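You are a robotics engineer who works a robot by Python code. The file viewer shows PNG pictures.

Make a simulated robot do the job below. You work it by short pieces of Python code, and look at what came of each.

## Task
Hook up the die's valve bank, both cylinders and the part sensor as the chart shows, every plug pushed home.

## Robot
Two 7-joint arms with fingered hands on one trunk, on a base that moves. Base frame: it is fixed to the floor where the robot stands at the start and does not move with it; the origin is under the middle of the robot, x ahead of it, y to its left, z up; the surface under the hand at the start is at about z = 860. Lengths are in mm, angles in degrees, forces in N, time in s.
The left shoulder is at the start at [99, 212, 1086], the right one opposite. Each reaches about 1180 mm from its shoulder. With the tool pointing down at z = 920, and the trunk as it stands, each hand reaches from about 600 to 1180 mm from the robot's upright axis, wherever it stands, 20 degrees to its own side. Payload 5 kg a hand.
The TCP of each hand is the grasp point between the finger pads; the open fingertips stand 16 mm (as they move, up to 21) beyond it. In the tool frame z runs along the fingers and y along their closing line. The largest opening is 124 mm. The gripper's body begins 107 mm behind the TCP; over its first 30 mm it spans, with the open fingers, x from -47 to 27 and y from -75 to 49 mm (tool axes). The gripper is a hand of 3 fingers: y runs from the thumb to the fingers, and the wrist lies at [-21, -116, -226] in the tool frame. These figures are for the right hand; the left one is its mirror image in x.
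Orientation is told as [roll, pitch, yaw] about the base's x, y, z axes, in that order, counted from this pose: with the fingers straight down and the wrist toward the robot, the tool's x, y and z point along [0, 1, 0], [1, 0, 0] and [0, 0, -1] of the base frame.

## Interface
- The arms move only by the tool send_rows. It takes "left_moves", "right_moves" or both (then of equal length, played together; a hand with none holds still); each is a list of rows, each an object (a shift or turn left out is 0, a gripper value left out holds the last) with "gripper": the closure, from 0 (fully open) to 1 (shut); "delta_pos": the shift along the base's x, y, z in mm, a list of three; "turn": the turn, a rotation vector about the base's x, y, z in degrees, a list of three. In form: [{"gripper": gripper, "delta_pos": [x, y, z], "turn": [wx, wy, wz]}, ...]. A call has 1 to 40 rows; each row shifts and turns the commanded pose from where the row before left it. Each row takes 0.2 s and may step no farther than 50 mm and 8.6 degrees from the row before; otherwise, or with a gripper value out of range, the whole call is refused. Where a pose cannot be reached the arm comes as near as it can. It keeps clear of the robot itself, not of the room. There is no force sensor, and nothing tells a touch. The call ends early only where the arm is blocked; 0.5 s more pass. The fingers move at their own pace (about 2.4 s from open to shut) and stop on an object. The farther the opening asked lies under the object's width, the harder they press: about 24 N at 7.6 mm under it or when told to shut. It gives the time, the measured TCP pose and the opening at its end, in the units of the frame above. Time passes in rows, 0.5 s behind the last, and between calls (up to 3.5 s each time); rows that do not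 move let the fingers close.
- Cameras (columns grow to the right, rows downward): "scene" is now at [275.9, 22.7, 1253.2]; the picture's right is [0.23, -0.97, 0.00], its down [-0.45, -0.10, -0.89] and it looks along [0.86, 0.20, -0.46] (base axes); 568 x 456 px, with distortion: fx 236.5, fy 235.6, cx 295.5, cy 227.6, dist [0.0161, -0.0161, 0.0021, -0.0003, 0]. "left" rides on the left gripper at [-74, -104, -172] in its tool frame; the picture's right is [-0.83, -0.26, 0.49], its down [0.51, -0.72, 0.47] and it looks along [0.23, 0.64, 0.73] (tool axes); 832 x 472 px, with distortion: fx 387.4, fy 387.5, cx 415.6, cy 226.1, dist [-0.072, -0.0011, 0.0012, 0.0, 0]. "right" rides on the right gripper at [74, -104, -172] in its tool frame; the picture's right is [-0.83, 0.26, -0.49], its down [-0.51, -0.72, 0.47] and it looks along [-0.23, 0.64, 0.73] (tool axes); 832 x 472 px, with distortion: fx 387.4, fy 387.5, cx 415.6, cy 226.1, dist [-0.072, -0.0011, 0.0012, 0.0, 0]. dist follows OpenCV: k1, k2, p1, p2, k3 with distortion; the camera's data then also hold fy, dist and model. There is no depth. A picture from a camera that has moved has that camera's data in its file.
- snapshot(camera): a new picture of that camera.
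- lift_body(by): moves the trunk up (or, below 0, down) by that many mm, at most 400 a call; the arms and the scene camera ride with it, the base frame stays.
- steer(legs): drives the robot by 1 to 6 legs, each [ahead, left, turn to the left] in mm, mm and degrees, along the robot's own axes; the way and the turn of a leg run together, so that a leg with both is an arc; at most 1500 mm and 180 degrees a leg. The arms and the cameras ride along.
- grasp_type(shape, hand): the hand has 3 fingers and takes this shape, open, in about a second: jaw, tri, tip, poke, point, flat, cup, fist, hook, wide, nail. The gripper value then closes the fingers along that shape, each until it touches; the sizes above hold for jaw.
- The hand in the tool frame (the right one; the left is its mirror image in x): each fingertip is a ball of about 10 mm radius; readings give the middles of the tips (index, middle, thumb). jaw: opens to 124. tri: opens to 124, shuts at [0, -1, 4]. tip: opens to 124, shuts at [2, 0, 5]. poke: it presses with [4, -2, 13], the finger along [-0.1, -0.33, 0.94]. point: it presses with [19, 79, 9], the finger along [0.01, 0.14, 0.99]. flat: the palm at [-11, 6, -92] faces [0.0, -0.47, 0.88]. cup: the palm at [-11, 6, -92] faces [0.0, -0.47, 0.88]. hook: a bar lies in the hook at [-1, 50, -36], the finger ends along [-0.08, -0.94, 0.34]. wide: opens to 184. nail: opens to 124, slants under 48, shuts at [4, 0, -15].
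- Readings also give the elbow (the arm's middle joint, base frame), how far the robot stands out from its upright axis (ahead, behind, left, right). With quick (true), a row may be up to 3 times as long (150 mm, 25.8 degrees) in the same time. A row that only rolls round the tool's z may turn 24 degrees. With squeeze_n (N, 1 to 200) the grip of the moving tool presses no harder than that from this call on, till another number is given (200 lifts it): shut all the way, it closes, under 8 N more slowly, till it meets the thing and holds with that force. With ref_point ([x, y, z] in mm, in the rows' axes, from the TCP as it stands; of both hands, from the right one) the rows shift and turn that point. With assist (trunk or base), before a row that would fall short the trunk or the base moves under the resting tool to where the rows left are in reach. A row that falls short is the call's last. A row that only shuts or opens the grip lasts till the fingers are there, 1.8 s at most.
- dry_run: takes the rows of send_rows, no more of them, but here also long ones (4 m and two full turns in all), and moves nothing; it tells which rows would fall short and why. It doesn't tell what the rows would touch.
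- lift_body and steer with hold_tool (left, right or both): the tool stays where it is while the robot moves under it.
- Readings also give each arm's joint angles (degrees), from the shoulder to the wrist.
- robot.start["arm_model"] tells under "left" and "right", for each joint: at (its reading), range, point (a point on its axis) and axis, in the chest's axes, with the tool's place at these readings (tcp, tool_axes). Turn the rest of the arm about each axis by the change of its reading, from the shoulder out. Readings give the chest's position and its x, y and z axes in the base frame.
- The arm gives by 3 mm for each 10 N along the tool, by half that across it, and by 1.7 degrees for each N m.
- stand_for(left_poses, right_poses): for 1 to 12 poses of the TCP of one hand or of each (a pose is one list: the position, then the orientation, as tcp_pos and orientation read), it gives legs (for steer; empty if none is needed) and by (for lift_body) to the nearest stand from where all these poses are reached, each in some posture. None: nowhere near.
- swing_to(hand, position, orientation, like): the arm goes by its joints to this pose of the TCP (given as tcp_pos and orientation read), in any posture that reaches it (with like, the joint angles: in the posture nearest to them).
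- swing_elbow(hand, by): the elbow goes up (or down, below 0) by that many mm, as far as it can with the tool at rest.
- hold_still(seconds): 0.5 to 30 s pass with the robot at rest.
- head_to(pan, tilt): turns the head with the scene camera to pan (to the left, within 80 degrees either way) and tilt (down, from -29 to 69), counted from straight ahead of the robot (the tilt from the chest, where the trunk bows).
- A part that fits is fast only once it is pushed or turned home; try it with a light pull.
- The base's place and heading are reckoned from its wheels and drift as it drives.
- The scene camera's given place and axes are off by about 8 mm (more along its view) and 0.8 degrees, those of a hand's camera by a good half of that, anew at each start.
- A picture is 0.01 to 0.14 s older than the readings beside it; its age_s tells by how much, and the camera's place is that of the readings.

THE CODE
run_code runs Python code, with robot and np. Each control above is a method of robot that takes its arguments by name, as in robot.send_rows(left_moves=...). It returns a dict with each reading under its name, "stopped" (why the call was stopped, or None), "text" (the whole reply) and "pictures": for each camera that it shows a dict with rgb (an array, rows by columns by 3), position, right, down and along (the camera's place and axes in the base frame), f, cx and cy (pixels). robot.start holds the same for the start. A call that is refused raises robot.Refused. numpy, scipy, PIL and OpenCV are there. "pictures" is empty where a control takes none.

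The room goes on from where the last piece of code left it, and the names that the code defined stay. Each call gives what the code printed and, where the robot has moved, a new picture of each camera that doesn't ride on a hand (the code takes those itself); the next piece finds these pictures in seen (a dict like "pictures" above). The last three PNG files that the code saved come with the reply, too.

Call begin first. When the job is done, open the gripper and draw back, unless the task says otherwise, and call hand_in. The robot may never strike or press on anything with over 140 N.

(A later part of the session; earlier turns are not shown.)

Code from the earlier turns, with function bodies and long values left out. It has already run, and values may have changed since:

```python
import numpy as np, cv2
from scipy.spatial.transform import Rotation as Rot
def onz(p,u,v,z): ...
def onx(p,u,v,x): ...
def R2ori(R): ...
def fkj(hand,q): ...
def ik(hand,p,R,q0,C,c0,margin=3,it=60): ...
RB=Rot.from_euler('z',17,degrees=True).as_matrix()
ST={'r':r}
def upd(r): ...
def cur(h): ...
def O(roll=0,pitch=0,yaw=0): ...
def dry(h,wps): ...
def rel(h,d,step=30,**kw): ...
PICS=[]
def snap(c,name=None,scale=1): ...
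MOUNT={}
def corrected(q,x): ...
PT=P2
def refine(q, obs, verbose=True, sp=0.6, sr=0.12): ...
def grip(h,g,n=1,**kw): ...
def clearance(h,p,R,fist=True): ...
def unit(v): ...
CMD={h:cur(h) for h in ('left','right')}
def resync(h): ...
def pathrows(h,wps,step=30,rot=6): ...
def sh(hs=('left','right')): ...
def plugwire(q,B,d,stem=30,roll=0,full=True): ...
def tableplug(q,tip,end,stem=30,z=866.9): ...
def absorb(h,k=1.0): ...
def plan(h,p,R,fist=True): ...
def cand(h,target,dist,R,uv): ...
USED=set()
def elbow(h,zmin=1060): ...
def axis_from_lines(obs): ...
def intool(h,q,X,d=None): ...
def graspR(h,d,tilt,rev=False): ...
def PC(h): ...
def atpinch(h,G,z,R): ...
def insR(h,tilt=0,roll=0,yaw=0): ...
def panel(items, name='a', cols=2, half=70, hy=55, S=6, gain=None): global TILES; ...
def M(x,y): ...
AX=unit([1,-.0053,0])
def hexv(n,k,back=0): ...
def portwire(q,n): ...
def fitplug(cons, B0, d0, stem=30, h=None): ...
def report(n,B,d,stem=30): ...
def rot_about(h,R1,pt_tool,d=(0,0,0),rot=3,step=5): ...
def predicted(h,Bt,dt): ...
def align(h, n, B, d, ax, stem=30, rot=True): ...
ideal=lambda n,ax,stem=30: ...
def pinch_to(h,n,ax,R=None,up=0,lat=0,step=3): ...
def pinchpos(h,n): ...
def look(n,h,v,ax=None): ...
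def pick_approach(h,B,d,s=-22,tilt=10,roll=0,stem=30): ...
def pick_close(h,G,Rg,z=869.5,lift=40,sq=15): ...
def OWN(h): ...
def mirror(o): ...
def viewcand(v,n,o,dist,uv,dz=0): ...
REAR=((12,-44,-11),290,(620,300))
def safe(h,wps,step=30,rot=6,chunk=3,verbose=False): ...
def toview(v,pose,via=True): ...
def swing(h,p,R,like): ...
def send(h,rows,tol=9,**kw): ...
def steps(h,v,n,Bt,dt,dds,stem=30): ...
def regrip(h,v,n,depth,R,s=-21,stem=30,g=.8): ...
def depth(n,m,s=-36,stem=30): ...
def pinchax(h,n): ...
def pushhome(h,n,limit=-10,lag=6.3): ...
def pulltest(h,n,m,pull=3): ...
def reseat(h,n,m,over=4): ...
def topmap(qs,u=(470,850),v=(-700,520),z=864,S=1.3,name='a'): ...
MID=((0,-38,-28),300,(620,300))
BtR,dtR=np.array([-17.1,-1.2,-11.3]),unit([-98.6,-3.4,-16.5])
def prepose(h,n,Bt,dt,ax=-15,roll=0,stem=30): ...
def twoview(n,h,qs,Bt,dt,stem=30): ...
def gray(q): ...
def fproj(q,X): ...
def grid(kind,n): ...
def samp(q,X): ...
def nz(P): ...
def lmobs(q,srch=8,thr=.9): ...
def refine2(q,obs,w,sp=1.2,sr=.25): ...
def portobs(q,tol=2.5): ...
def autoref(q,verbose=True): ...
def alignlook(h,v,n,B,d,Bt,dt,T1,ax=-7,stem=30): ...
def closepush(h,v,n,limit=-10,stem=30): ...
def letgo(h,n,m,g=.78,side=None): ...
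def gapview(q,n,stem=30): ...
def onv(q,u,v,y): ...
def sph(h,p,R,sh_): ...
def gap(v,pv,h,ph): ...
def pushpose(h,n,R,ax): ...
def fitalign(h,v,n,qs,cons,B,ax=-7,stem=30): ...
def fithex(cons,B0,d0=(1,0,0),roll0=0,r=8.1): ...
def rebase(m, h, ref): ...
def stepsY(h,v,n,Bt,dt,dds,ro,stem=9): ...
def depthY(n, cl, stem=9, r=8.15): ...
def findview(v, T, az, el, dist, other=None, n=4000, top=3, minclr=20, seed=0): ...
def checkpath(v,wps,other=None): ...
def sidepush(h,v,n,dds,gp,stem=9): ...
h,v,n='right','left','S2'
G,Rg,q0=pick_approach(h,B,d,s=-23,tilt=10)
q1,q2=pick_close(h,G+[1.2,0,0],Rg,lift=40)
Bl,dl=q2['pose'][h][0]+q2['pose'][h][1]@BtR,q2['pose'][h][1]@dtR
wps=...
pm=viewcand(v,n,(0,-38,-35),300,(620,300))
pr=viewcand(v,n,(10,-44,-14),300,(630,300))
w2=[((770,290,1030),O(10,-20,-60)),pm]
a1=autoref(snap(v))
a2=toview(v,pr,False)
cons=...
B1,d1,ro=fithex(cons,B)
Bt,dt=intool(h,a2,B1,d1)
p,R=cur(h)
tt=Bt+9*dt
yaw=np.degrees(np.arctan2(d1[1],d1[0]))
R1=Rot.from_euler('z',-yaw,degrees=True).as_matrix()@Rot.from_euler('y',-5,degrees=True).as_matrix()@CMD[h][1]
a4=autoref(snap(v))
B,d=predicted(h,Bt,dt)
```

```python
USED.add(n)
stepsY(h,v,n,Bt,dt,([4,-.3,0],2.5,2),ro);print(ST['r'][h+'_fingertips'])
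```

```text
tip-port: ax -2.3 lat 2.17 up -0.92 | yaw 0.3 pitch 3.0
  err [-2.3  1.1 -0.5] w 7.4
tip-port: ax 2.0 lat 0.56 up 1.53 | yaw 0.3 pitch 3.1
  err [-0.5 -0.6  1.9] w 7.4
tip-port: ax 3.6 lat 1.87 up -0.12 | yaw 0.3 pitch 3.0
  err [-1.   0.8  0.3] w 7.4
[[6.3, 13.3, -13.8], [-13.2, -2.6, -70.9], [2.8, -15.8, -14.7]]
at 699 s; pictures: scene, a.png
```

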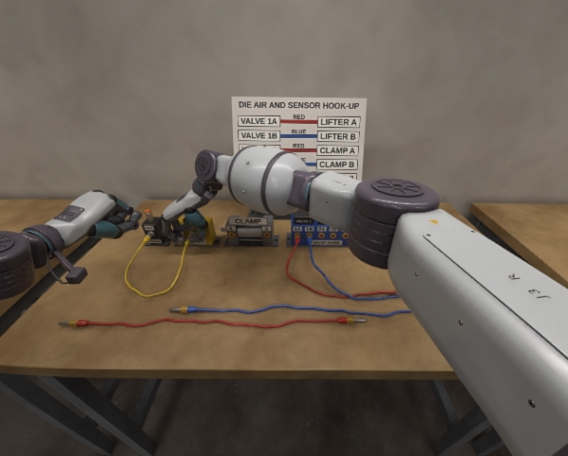

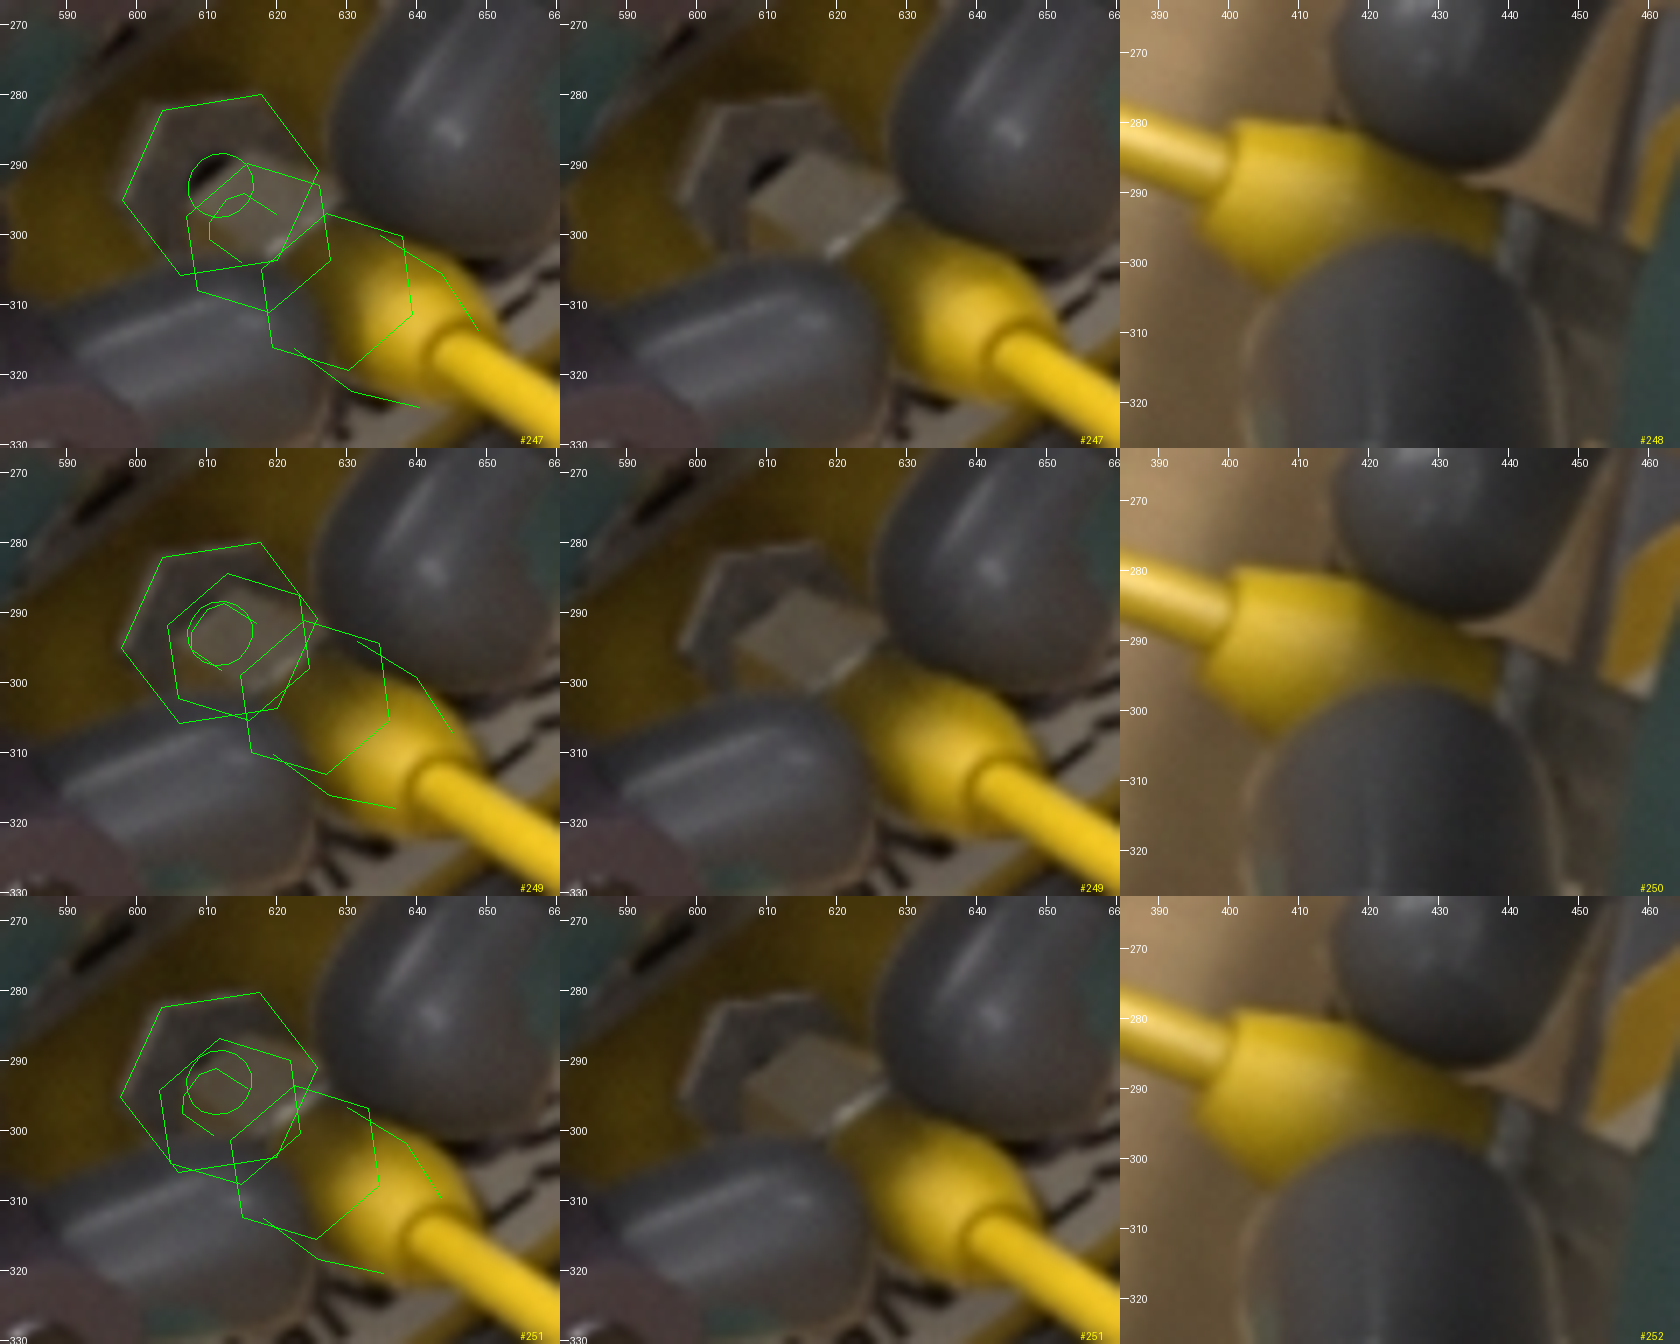

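```python
depthY(n,[((0,120),M(805,148)),((0,60),M(750,203)),((-16,120),M(900,197)),((-16,60),M(830,256)),(-36,M(1015,350))])
depthY(n,[((0,120),M(803,586)),((0,60),M(742,640)),((-16,120),M(886,636)),((-16,60),M(820,692)),(-36,M(1000,782))])
depthY(n,[((0,120),M(808,1035)),((0,60),M(752,1085)),((-16,120),M(888,1088)),((-16,60),M(828,1130)),(-36,M(995,1232))])
q=PICS[251];panel([(q,PT[n]-[10,0,0]),(PICS[249],PT[n]-[10,0,0])],half=30,hy=26,S=13,gain=3.5)
```

```text
gap 10.1 yaw -0.4 pitch 4.2 roll -7.5 [0.9, -0.5, 0.4, -0.3, -1.3, -0.1, -0.2, -0.0, 0.6, 0.3, -0.0, 0.1, -0.3]
gap 8.8 yaw -0.4 pitch 2.6 roll -5.3 [0.3, -0.1, 0.5, -0.1, -0.7, -0.4, -0.3, -0.2, 0.4, 0.4, -0.0, 0.1, -0.3]
gap 10.0 yaw -0.9 pitch 1.5 roll -0.1 [0.9, 0.0, -0.3, -0.1, 0.0, -0.9, -1.2, 0.5, 0.6, 0.3, -0.0, 0.1, -0.1]
at 699 s; pictures: a.png
```

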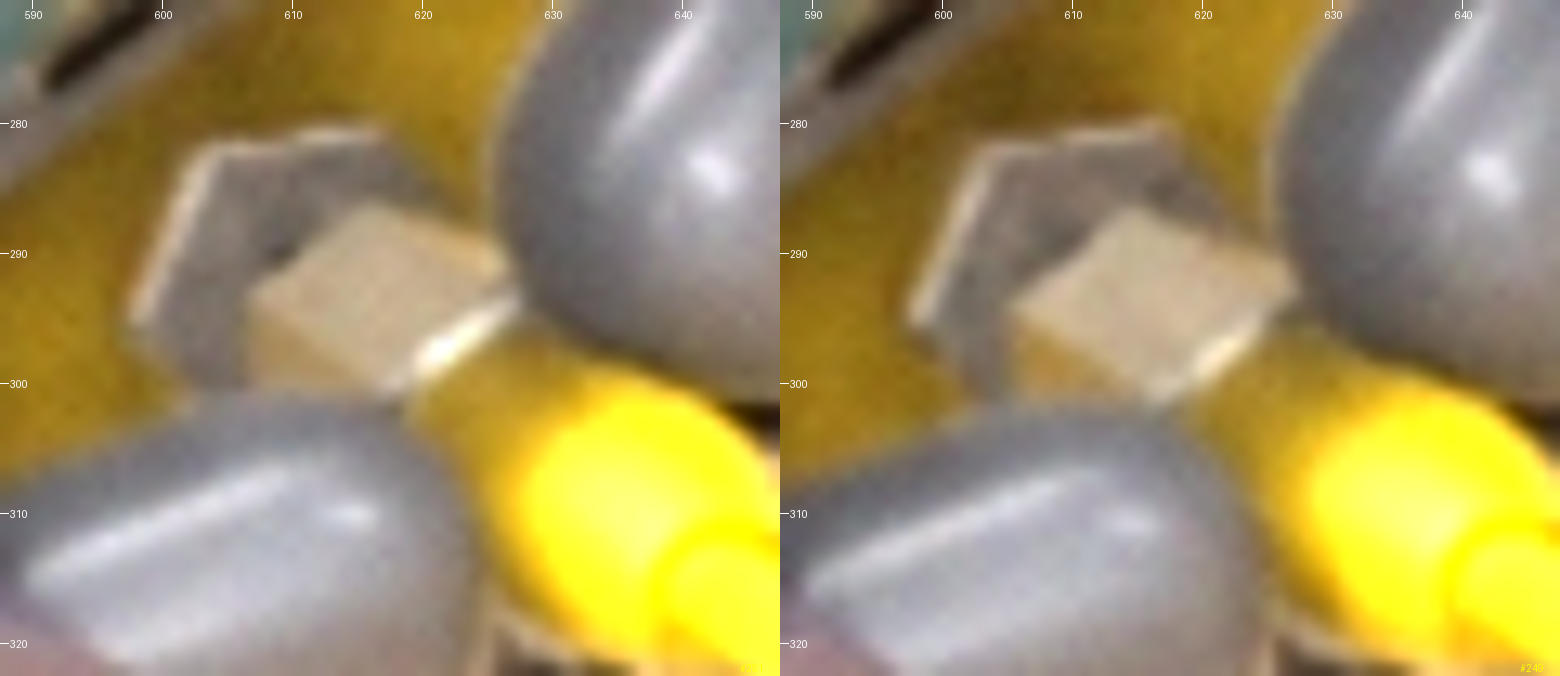

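```python
def plan2(h,p,R,q0=None):
    r=ST['r'];C=RB.T@np.array(r['chest axes']).T;c0=RB.T@np.array(r['chest position'])
    q,e=ik(h,p,R,q0 if q0 is not None else r[h+'_joint angles'],C,c0,margin=1)
    return e,C@fkj(h,q)[3][3]+c0,q
def findview(v,T,az,el,dist,other=None,n=4000,top=3,minclr=20,seed=0,q0=None,R0=None,maxang=75):
    dvec=np.array([np.cos(np.radians(el))*np.cos(np.radians(az)),np.cos(np.radians(el))*np.sin(np.radians(az)),-np.sin(np.radians(el))])
    cam=np.array(T)-dist*dvec;t,Rm=MOUNT[v];g=np.random.default_rng(seed);out=[]
    R0=CMD[v][1] if R0 is None else R0;cs=[]
    for k in range(n):
        uu,vv=g.uniform(70,330),g.uniform(70,410)
        if v=='left':uu=831-uu
        dc=unit([(uu-415.6)/387.4,(vv-226.1)/387.4,1]);dtl=Rm@dc
        Ra=Rot.align_vectors([dvec],[dtl])[0].as_matrix();R=Rot.from_rotvec(dvec*g.uniform(-np.pi,np.pi)).as_matrix()@Ra
        ang=np.degrees(Rot.from_matrix(R@R0.T).magnitude())
        if ang>maxang:continue
        p=cam-R@t;c=clearance(v,p,R).min()
        if c<minclr:continue
        gp=gap(v,(p,R),*other) if other else 99
        if gp<20:continue
        cs.append((ang,p,R,c,gp,(round(uu),round(vv))))
    cs.sort(key=lambda x:x[0])
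    for ang,p,R,c,gp,uv in cs[:80]:
        e,elb,q=plan2(v,p,R,q0)
        if e>1 or abs(q[5])<20 or q[5]<-108 or elb[2]<1050 or abs(q[4])>155:continue
        out.append((ang-.3*min(c,50)-.2*min(gp,50),p,R,c,gp,uv,q,elb))
    out.sort(key=lambda x:x[0])
    for o in out[:top]:print(o[1].round(0),R2ori(o[2]).round(0),'clr %d gap %d'%o[3:5],o[5],o[6].round(0),o[7].round(0))
    if not out:print('none',len(cs))
    return [(o[1],o[2],o[6]) for o in out[:top]]
print(ST['r']['left_joint angles'])
for az,el in ((-74,17),(-80,22)):
    c=findview(v,PT[n]-[3,0,0],az,el,300,(h,CMD[h]),maxang=90)
    c=findview(v,PT[n]-[3,0,0],az,el,300,(h,CMD[h]),q0=[125,60,-75,100,40,-60,65],maxang=90)
```

```text
[159.5, 82.8, -146.1, 122.5, 163.3, 32.5, -78.8]
[ 937.  307. 1015.] [ 44. -43. -83.] clr 24 gap 112 (753, 81) [ 134.   56. -136.   59.   42.   58.   30.] [ 367.  421. 1236.]
[ 931.  298. 1023.] [ 46. -45. -87.] clr 30 gap 105 (757, 112) [ 133.   56. -135.   58.   43.   62.   30.] [ 370.  419. 1233.]
[ 923.  291. 1039.] [ 57. -41. -96.] clr 45 gap 99 (744, 97) [ 135.   57. -136.   61.   43.   63.   21.] [ 360.  426. 1240.]
[ 937.  307. 1015.] [ 44. -43. -83.] clr 24 gap 112 (753, 81) [ 124.   60. -116.   59.   27.   54.   36.] [ 350.  435. 1196.]
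[ 931.  298. 1023.] [ 46. -45. -87.] clr 30 gap 105 (757, 112) [ 121.   60. -111.   58.   25.   57.   38.] [ 350.  435. 1185.]
[ 923.  291. 1039.] [ 57. -41. -96.] clr 45 gap 99 (744, 97) [114.  62. -97.  61.  16.  56.  33.] [ 334.  445. 1164.]
[ 947.  273. 1006.] [ 22. -46. -77.] clr 20 gap 100 (740, 191) [ 93.  45. -40.  42. 139. -73. -99.] [ 407.  362. 1058.]
[ 951.  278. 1020.] [ 35. -43. -85.] clr 23 gap 105 (755, 142) [ 132.   47. -139.   47.   40.   69.   43.] [ 419.  376. 1234.]
[ 942.  266. 1027.] [ 31. -49. -86.] clr 31 gap 98 (760, 209) [ 128.   47. -135.   43.   40.   76.   48.] [ 427.  369. 1216.]
[ 945.  270. 1013.] [ 17. -51. -74.] clr 23 gap 101 (759, 238) [ 126.   45. -138.   39.   43.   77.   57.] [ 438.  358. 1206.]
[ 947.  273. 1006.] [ 22. -46. -77.] clr 20 gap 100 (740, 191) [ 129.   45. -142.   42.   43.   74.   52.] [ 435.  360. 1222.]
[ 951.  278. 1020.] [ 35. -43. -85.] clr 23 gap 105 (755, 142) [ 131.   48. -136.   47.   38.   69.   44.] [ 416.  379. 1229.]
at 699 s; pictures: none, as the robot has not moved
```

```python
c=findview(v,PT[n]-[3,0,0],-74,17,300,(h,CMD[h]),maxang=90);ps=c[2][:2]
def halfR(R0,R1,t=.5): return Rot.from_rotvec(t*Rot.from_matrix(R1@R0.T).as_rotvec()).as_matrix()@R0
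wps=[((830,295,1045),halfR(CMD[v][1],ps[1])),ps]
ok=checkpath(v,wps,(h,CMD[h]));r=dry(v,wps)
if ok>25 and 'every row' in r['text']:
    safe(v,wps,verbose=True);upd(robot.hold_still(seconds=.5));a6=autoref(snap(v,'b',1.5));sh()
    B,d=predicted(h,Bt,dt)
    panel([(a6,PT[n]-[10,0,0],portwire(a6,n)+plugwire(a6,*ideal(n,2,9),9)),(a6,PT[n]-[10,0,0])],half=55,hy=45,S=7)
```

```text
[ 937.  307. 1015.] [ 44. -43. -83.] clr 24 gap 112 (753, 81) [ 134.   56. -136.   59.   42.   58.   30.] [ 367.  421. 1236.]
[ 931.  298. 1023.] [ 46. -45. -87.] clr 30 gap 105 (757, 112) [ 133.   56. -135.   58.   43.   62.   30.] [ 370.  419. 1233.]
[ 923.  291. 1039.] [ 57. -41. -96.] clr 45 gap 99 (744, 97) [ 135.   57. -136.   61.   43.   63.   21.] [ 360.  426. 1240.]
path clr 45 gap 51
every row is in reach
left fingertips at the last pose, as now bent (base frame): [[732.0, 562.0, 1058.0], [742.0, 579.0, 1071.0], [769.0, 522.0, 1044.0]]
elbow z [1199, 1222, 1221, 1214]
pic 253 lm 8 [] corr [2.25, -0.87, -0.87, 0.02, -0.08, -0.01]
left [ 925.   292.6 1036.6] [ 56.7 -40.5 -95.9] err [ 1.6  1.5 -2.6] [ 0.2 -0.1 -0.3] w 0.0 elb [ 351.  434. 1214.] q567 [34.5, 60.8, 24.8]
right [806.9 134.  899.4] [ 2.3  0.1 88.3] err [-1.2 -0.  -0.3] [-0.1 -0.2  0.1] w 7.1 elb [ 554. -325. 1152.] q567 [111.5, -58.1, -40.3]
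at 706 s; pictures: scene, b.png, a.png
```

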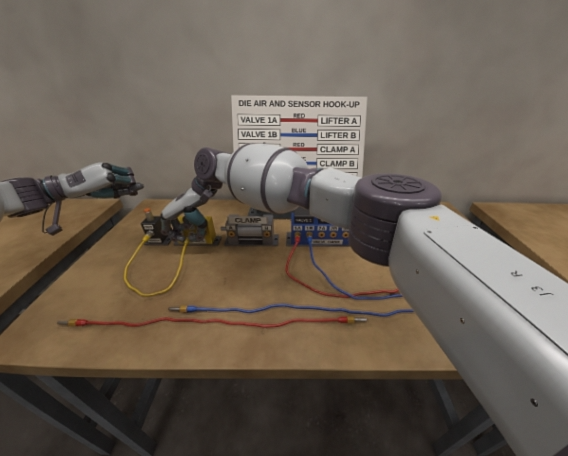

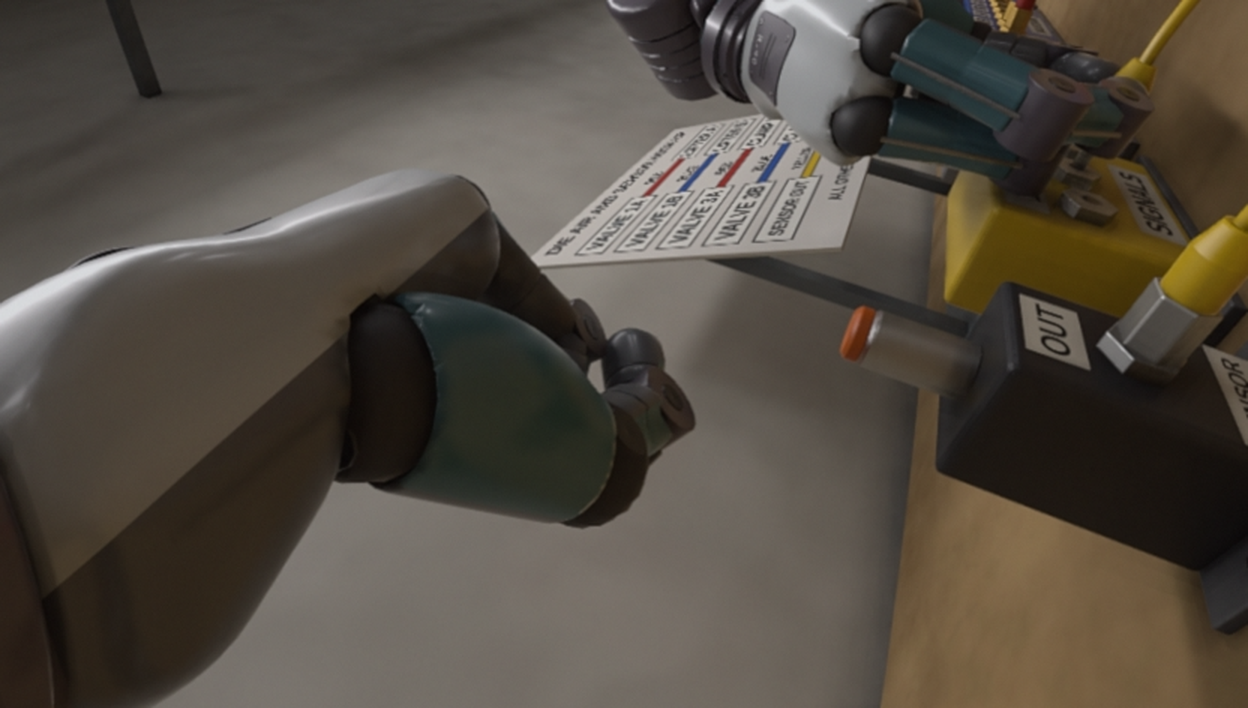

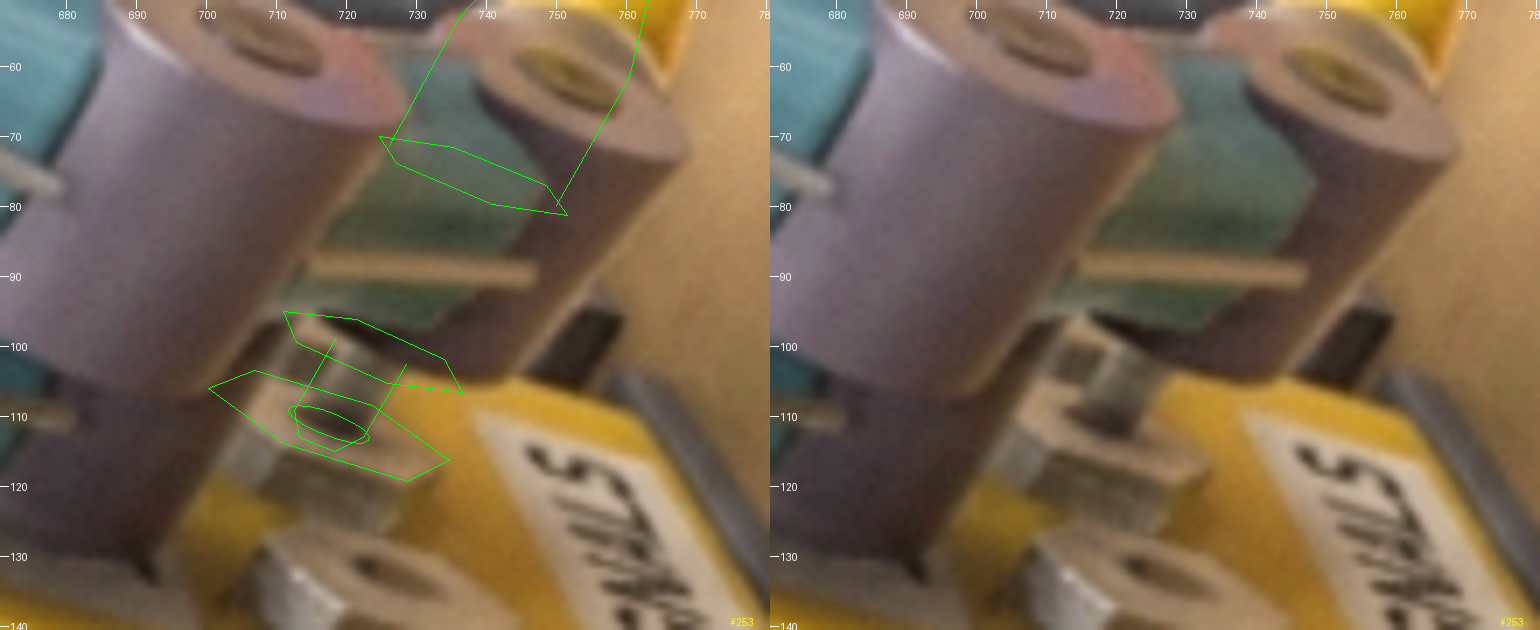

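```python
rel(h,AX*3,step=1.5);print(ST['r'][h+'_fingertips']);sh(h)
a=autoref(snap(v),False);b=refine(snap(h),[])
L=[(a,PT[n]-[12,0,0],portwire(a,n)+plugwire(a,*ideal(n,3.5,9),9)),(a,PT[n]-[12,0,0]),(b,OWN(h))]
grip(h,1,1,squeeze_n=12)
gp=Bt-24*dt;print(gp)
yw=R2ori(CMD[h][1])[2]-90
for t in (12,24):
    rot_about(h,insR(h,t,0,yw),gp,d=[.6,0,.8],rot=2)
    a=autoref(snap(v),False);b=refine(snap(h),[]);p,R=cur(h);print(t,p+R@gp-PT[n],ST['r'][h+'_fingertips'],ST['r'][h+'_gripper_width']);sh(h)
    L+=[(a,PT[n]-[12,0,0],portwire(a,n)+plugwire(a,*ideal(n,3.5,9),9)),(a,PT[n]-[12,0,0]),(b,OWN(h))]
panel(L,half=46,hy=46,S=6,cols=3)
```

```text
[[5.8, 13.0, -13.7], [-13.2, -2.6, -70.9], [3.0, -16.7, -15.4]]
right [808.2 136.  900.2] [ 2.4  0.1 88.4] err [-3.   1.9  0.5] [-0.1 -0.1  0.2] w 7.0 elb [ 553. -323. 1151.] q567 [111.5, -58.3, -40.7]
[ 4.4 -0.9 -6.9]
12 [-27.    1.1  -0.5] [[5.8, 13.0, -13.7], [-13.2, -2.6, -70.9], [2.8, -14.9, -15.9]] 6.2
right [811.1 134.  902.6] [-11.8  -0.1  88.2] err [-2.3  0.   0.8] [ 0.1  0.2 -0. ] w 6.2 elb [ 559. -358. 1178.] q567 [99.5, -45.5, -31.6]
24 [-25.2   1.1  -0.6] [[6.3, 13.2, -12.4], [-13.2, -2.6, -70.9], [3.6, -16.3, -16.1]] 5.6
right [814.  134.  903.8] [-23.9   0.   88.3] err [-1.   0.  -0.1] [0.  0.1 0.1] w 5.6 elb [ 558. -375. 1205.] q567 [84.2, -36.0, -18.9]
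at 711 s; pictures: scene, a.png
```

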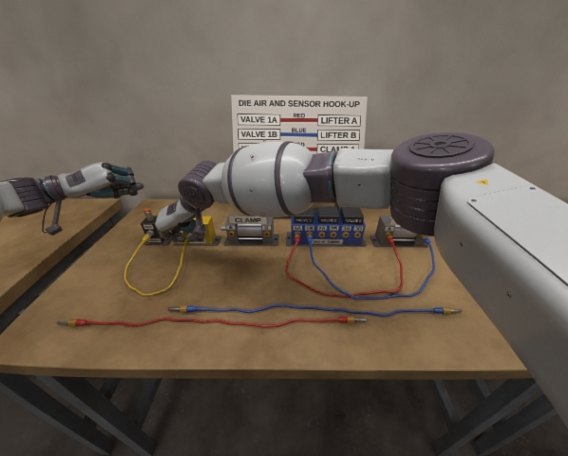

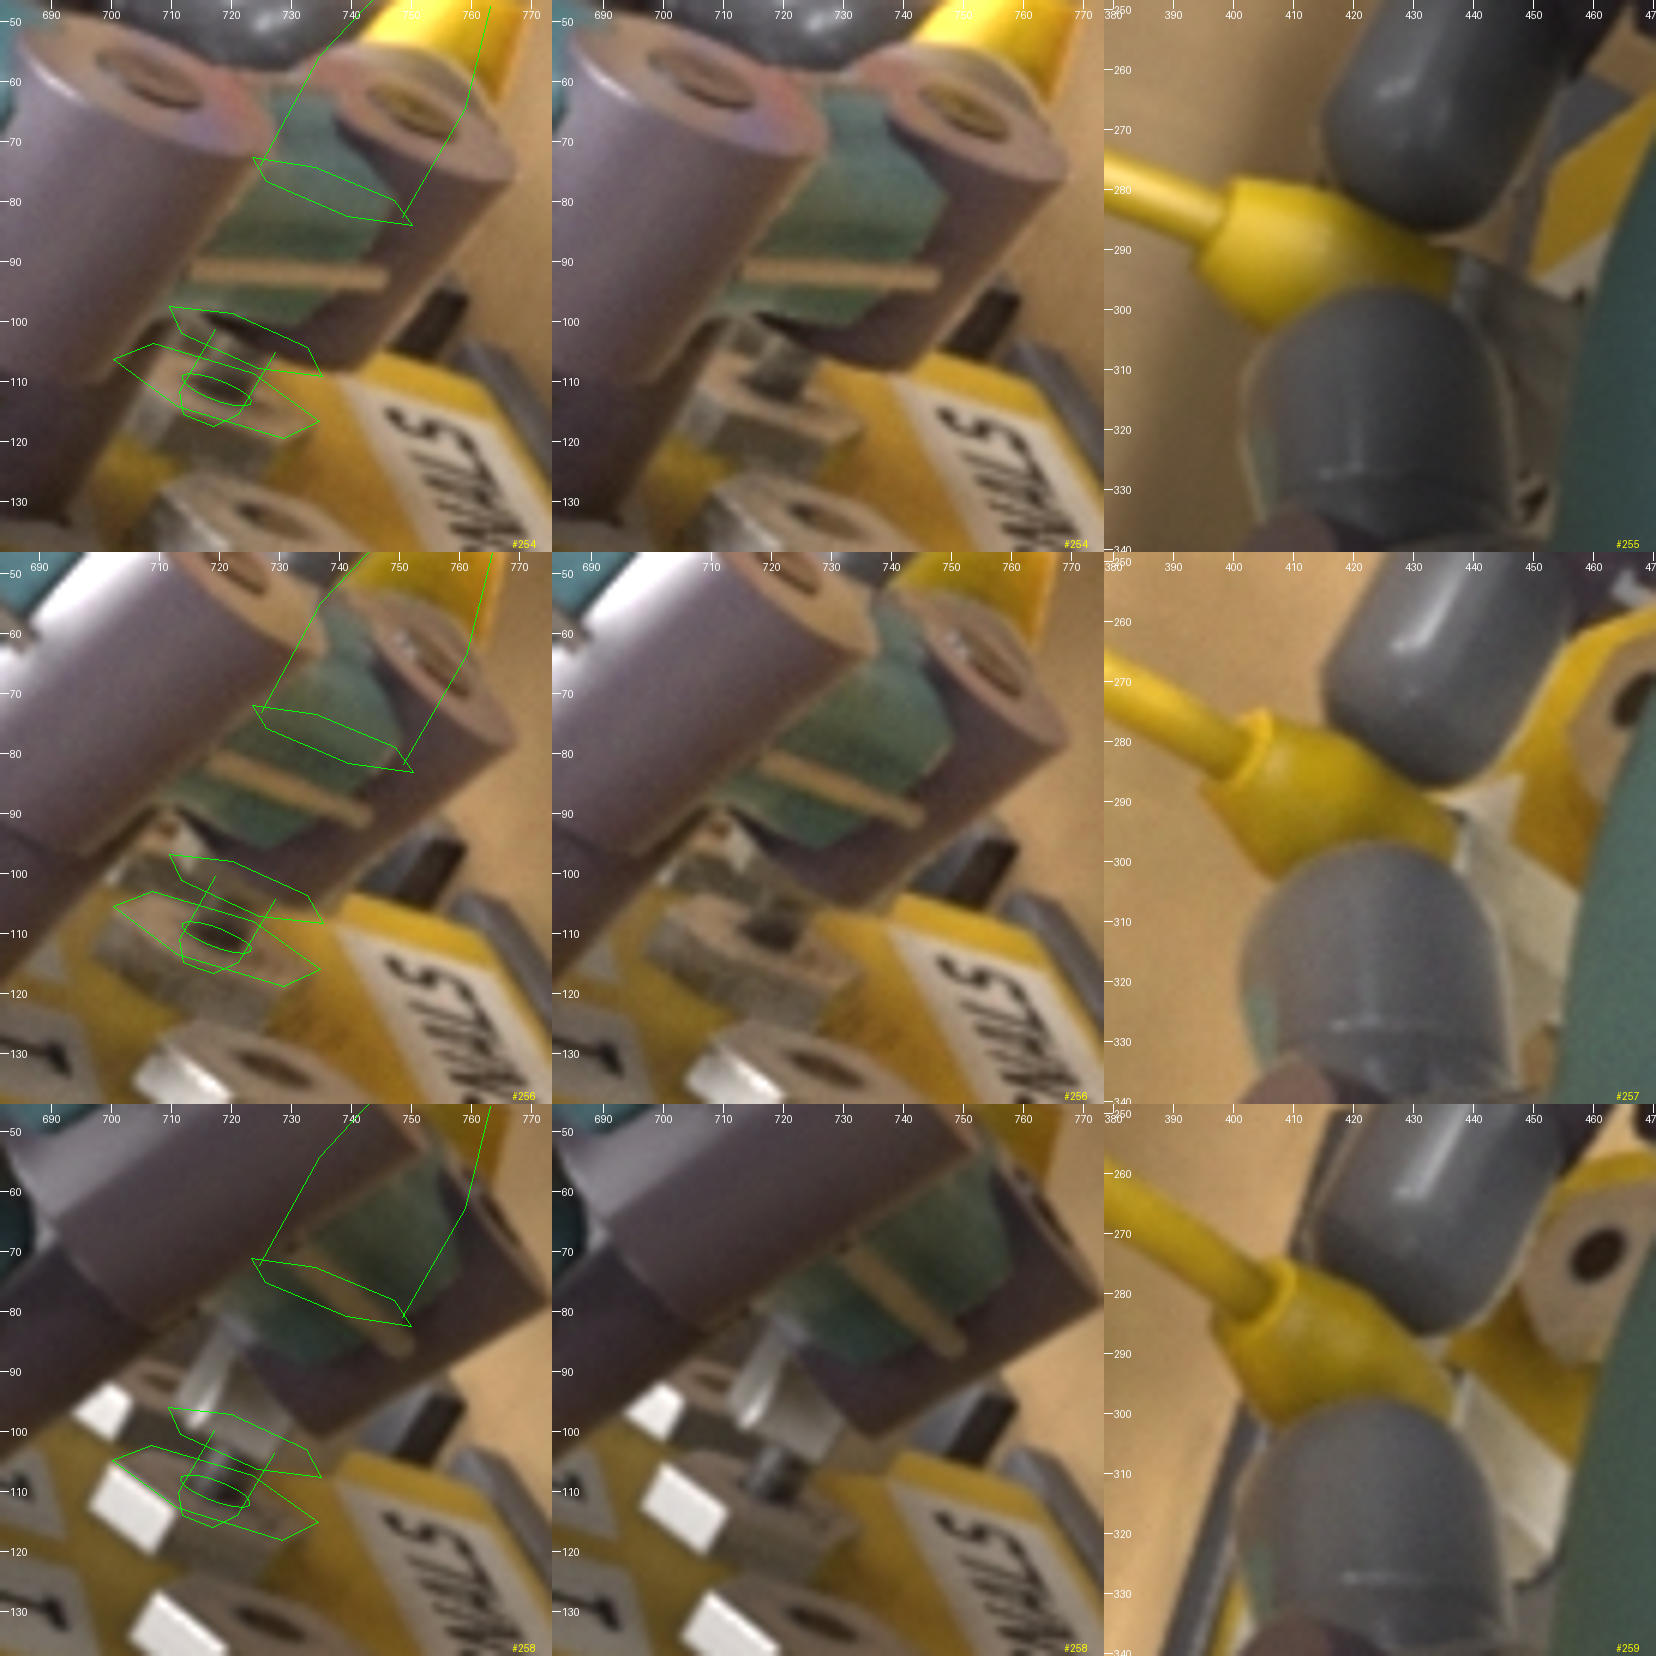

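```python
grip(h,1,1,squeeze_n=200)
sidepush(h,v,n,([3,-.7,.5],3,3),gp)
```

```text
[-24.4   0.9  -0.8] err [-3.3  0.5 -0.8] [[5.0, 13.2, -14.0], [-13.2, -2.6, -70.9], [4.0, -16.1, -16.1]] 5.5
[-23.    1.3  -0.6] err [-4.8  0.9 -0.6] [[5.5, 12.7, -13.2], [-13.2, -2.6, -70.9], [4.0, -16.1, -16.1]] 5.9
[-22.3   2.8  -0.1] err [-7.1  2.5 -0.1] [[5.5, 12.7, -13.2], [-13.2, -2.6, -70.9], [4.8, -16.0, -15.6]] 6.3
at 714 s; pictures: scene, a.png
```

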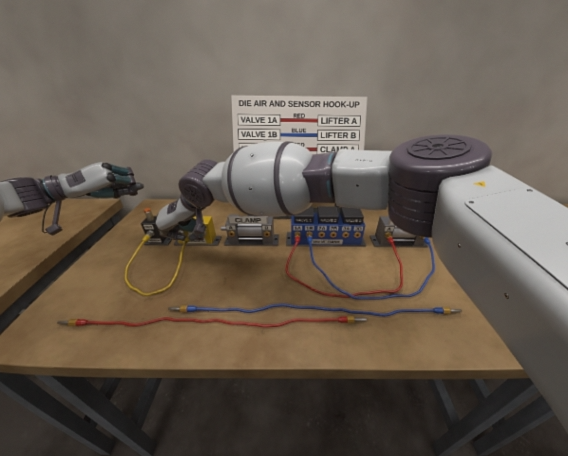

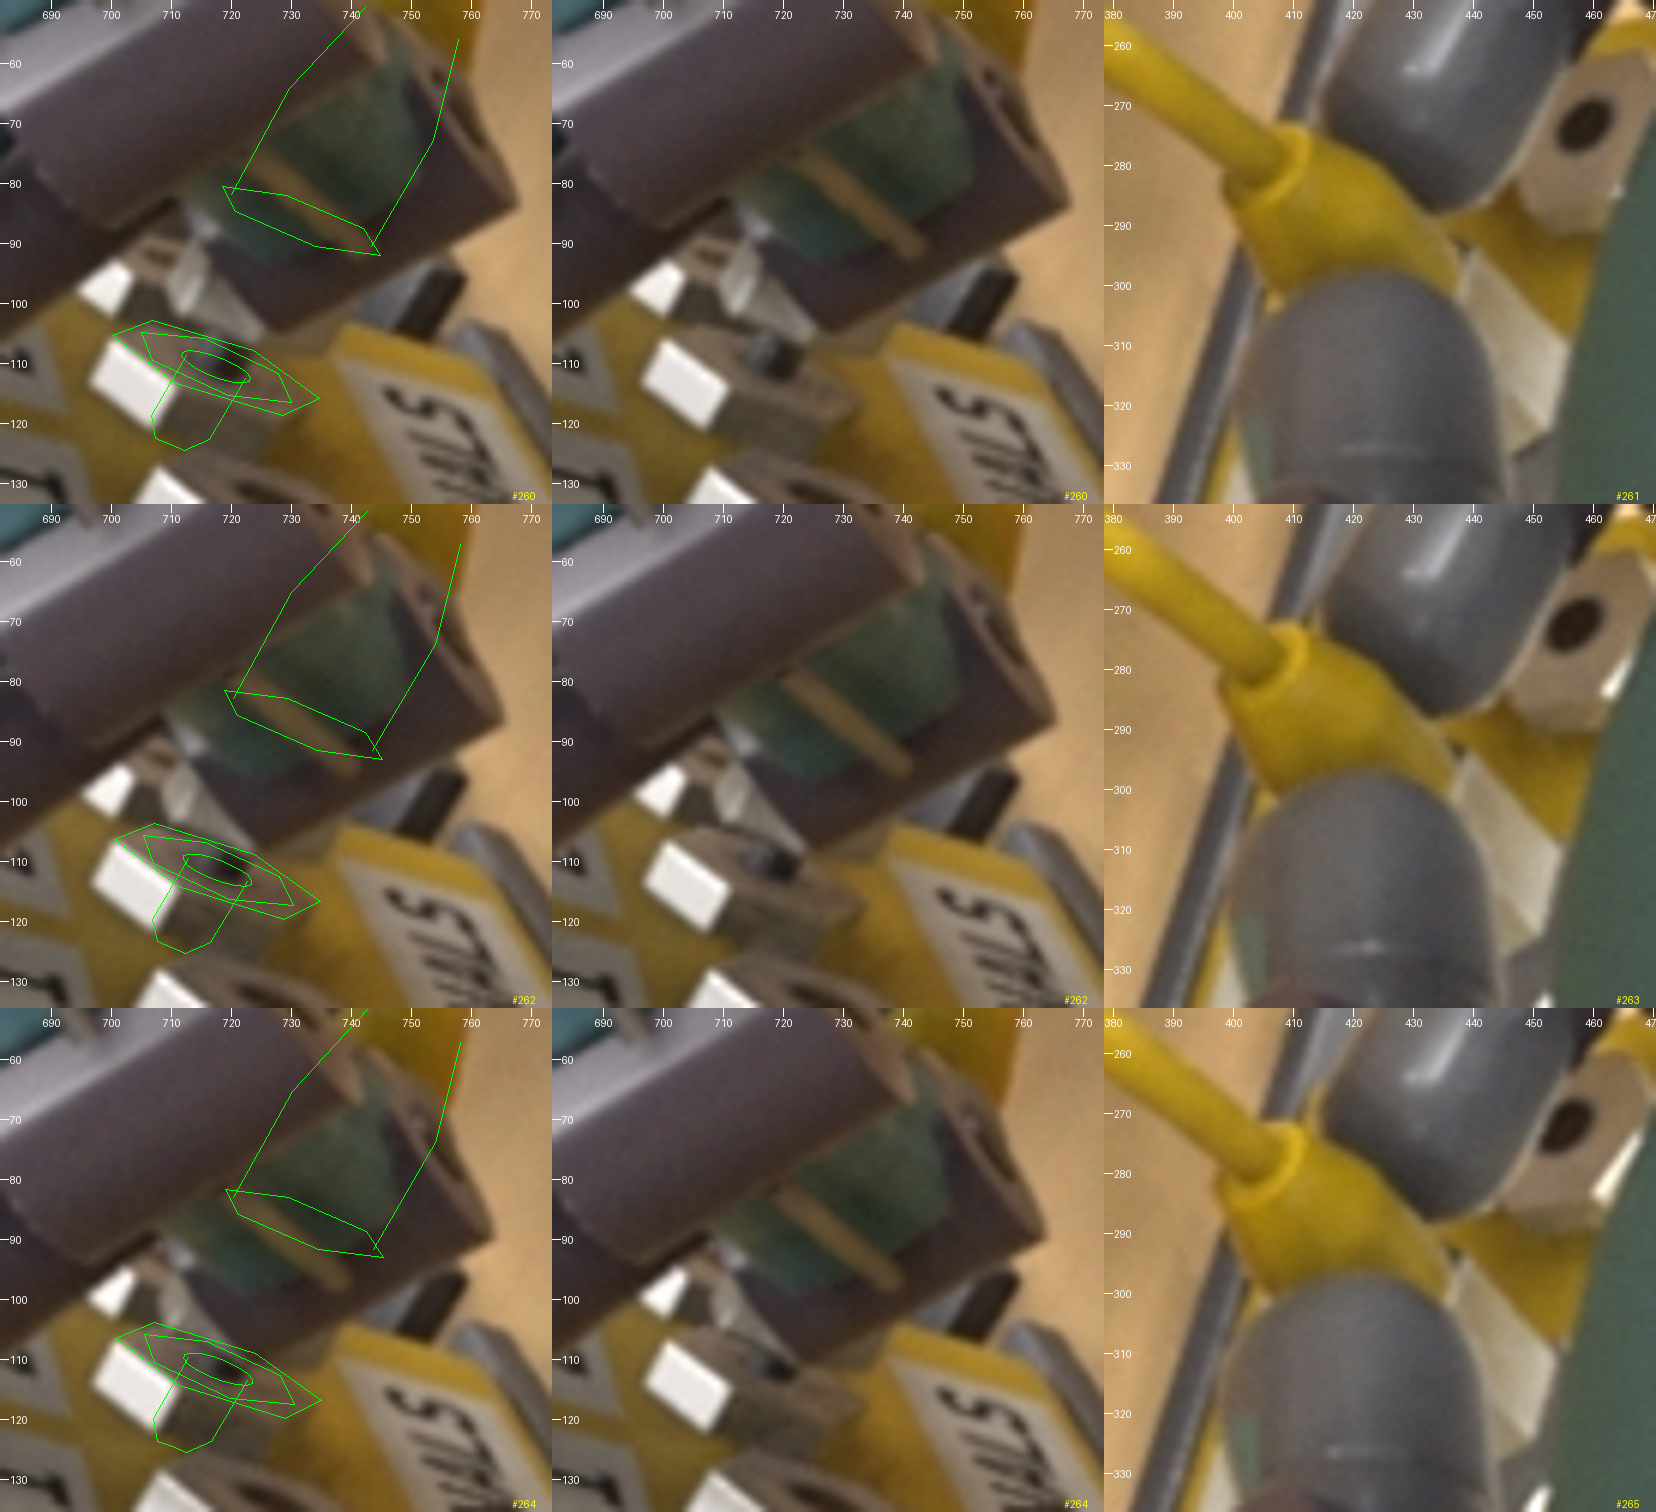

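```python
def tail(n,mb,mp,pn,back):
    q,u,v_=mb;X=onx(q,u,v_,PT[n][0]-back);Y=onx(q,mp[1],mp[2],PT[pn][0]);print('#%d tail'%q['id'],(X-PT[n]).round(1),'ref port err',(Y-PT[pn]).round(1),'corrected',(X-PT[n]-(Y-PT[pn])).round(1))
tail(n,M(1280,160),M(1585,125),'S1',41);tail(n,M(1272,660),M(1575,625),'S1',40.5);tail(n,M(1268,1160),M(1567,1125),'S1',40)
rel(h,[-6,-2,0],step=2,tol=12)
sidepush(h,v,n,(0,),gp)
```

```text
#261 tail [-41.    0.5   3.6] ref port err [ 0.  -1.   1.3] corrected [-41.    1.5   2.3]
#263 tail [-40.5   1.    1.9] ref port err [ 0.  -0.6 -0.3] corrected [-40.5   1.6   2.2]
#265 tail [-40.    0.4   4.5] ref port err [ 0.  -1.4  1.8] corrected [-40.    1.8   2.7]
[-21.7   0.6  -0. ] err [-0.6  2.2  0. ] [[5.5, 12.7, -13.2], [-13.2, -2.6, -70.9], [4.3, -16.6, -15.7]] 5.9
at 715 s; pictures: scene, a.png
```

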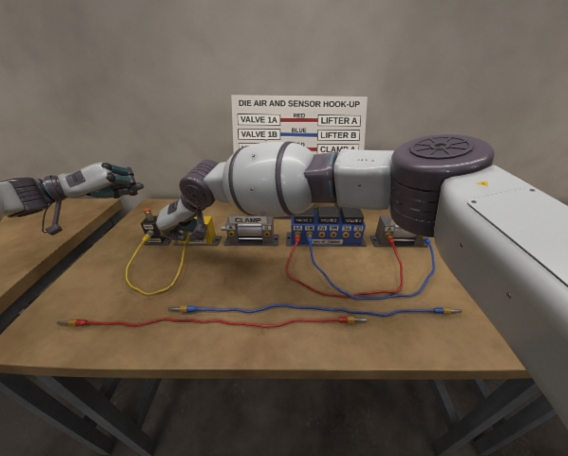

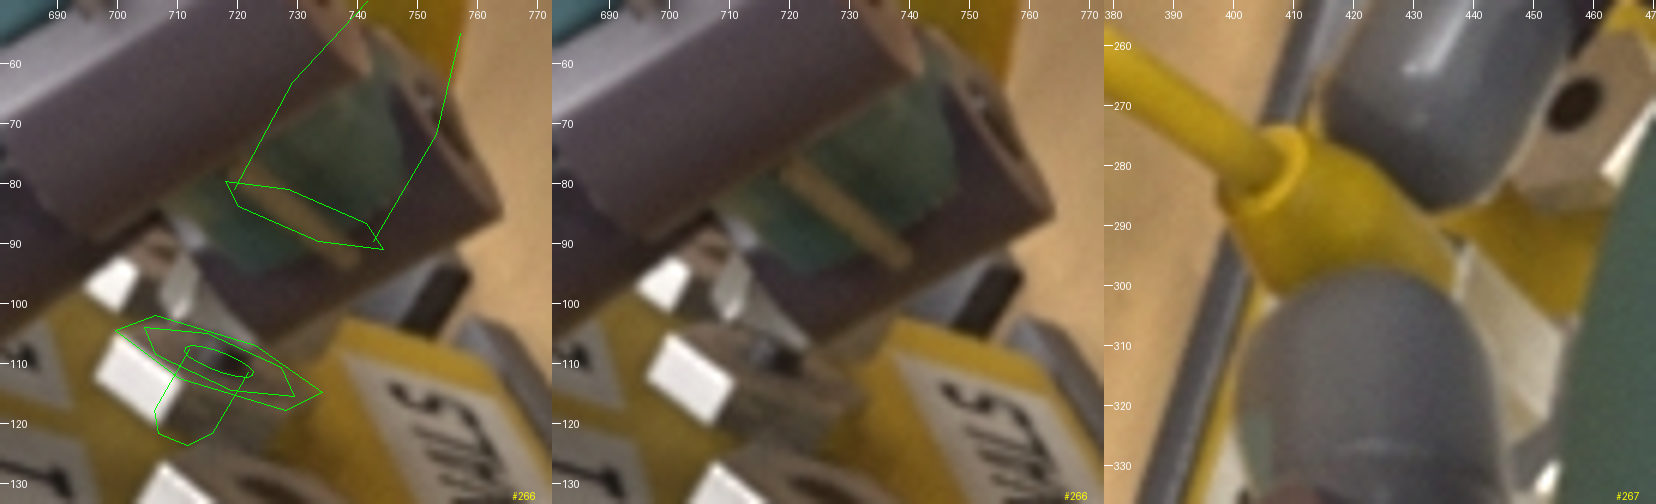

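```python
tail(n,M(1273,168),M(1573,103),'S1',40)
rel(h,[0,-1,-2.2],step=1.5)
sidepush(h,v,n,(0,3,2.5),gp)
```

```text
#267 tail [-40.   -2.3   4.9] ref port err [ 0.  -0.6  1.4] corrected [-40.   -1.7   3.5]
[-22.1  -0.1  -1. ] err [-1.   2.5  1.2] [[5.5, 12.7, -13.2], [-13.2, -2.6, -70.9], [2.8, -16.3, -15.8]] 5.9
[-21.9   0.   -1.1] err [-3.7  2.6  1.1] [[5.5, 12.7, -13.2], [-13.2, -2.6, -70.9], [2.8, -16.3, -15.8]] 6.0
[-21.   -1.1  -1.9] err [-5.3  1.5  0.3] [[5.5, 12.7, -13.2], [-13.2, -2.6, -70.9], [2.8, -16.3, -15.8]] 6.1
at 717 s; pictures: scene, a.png
```

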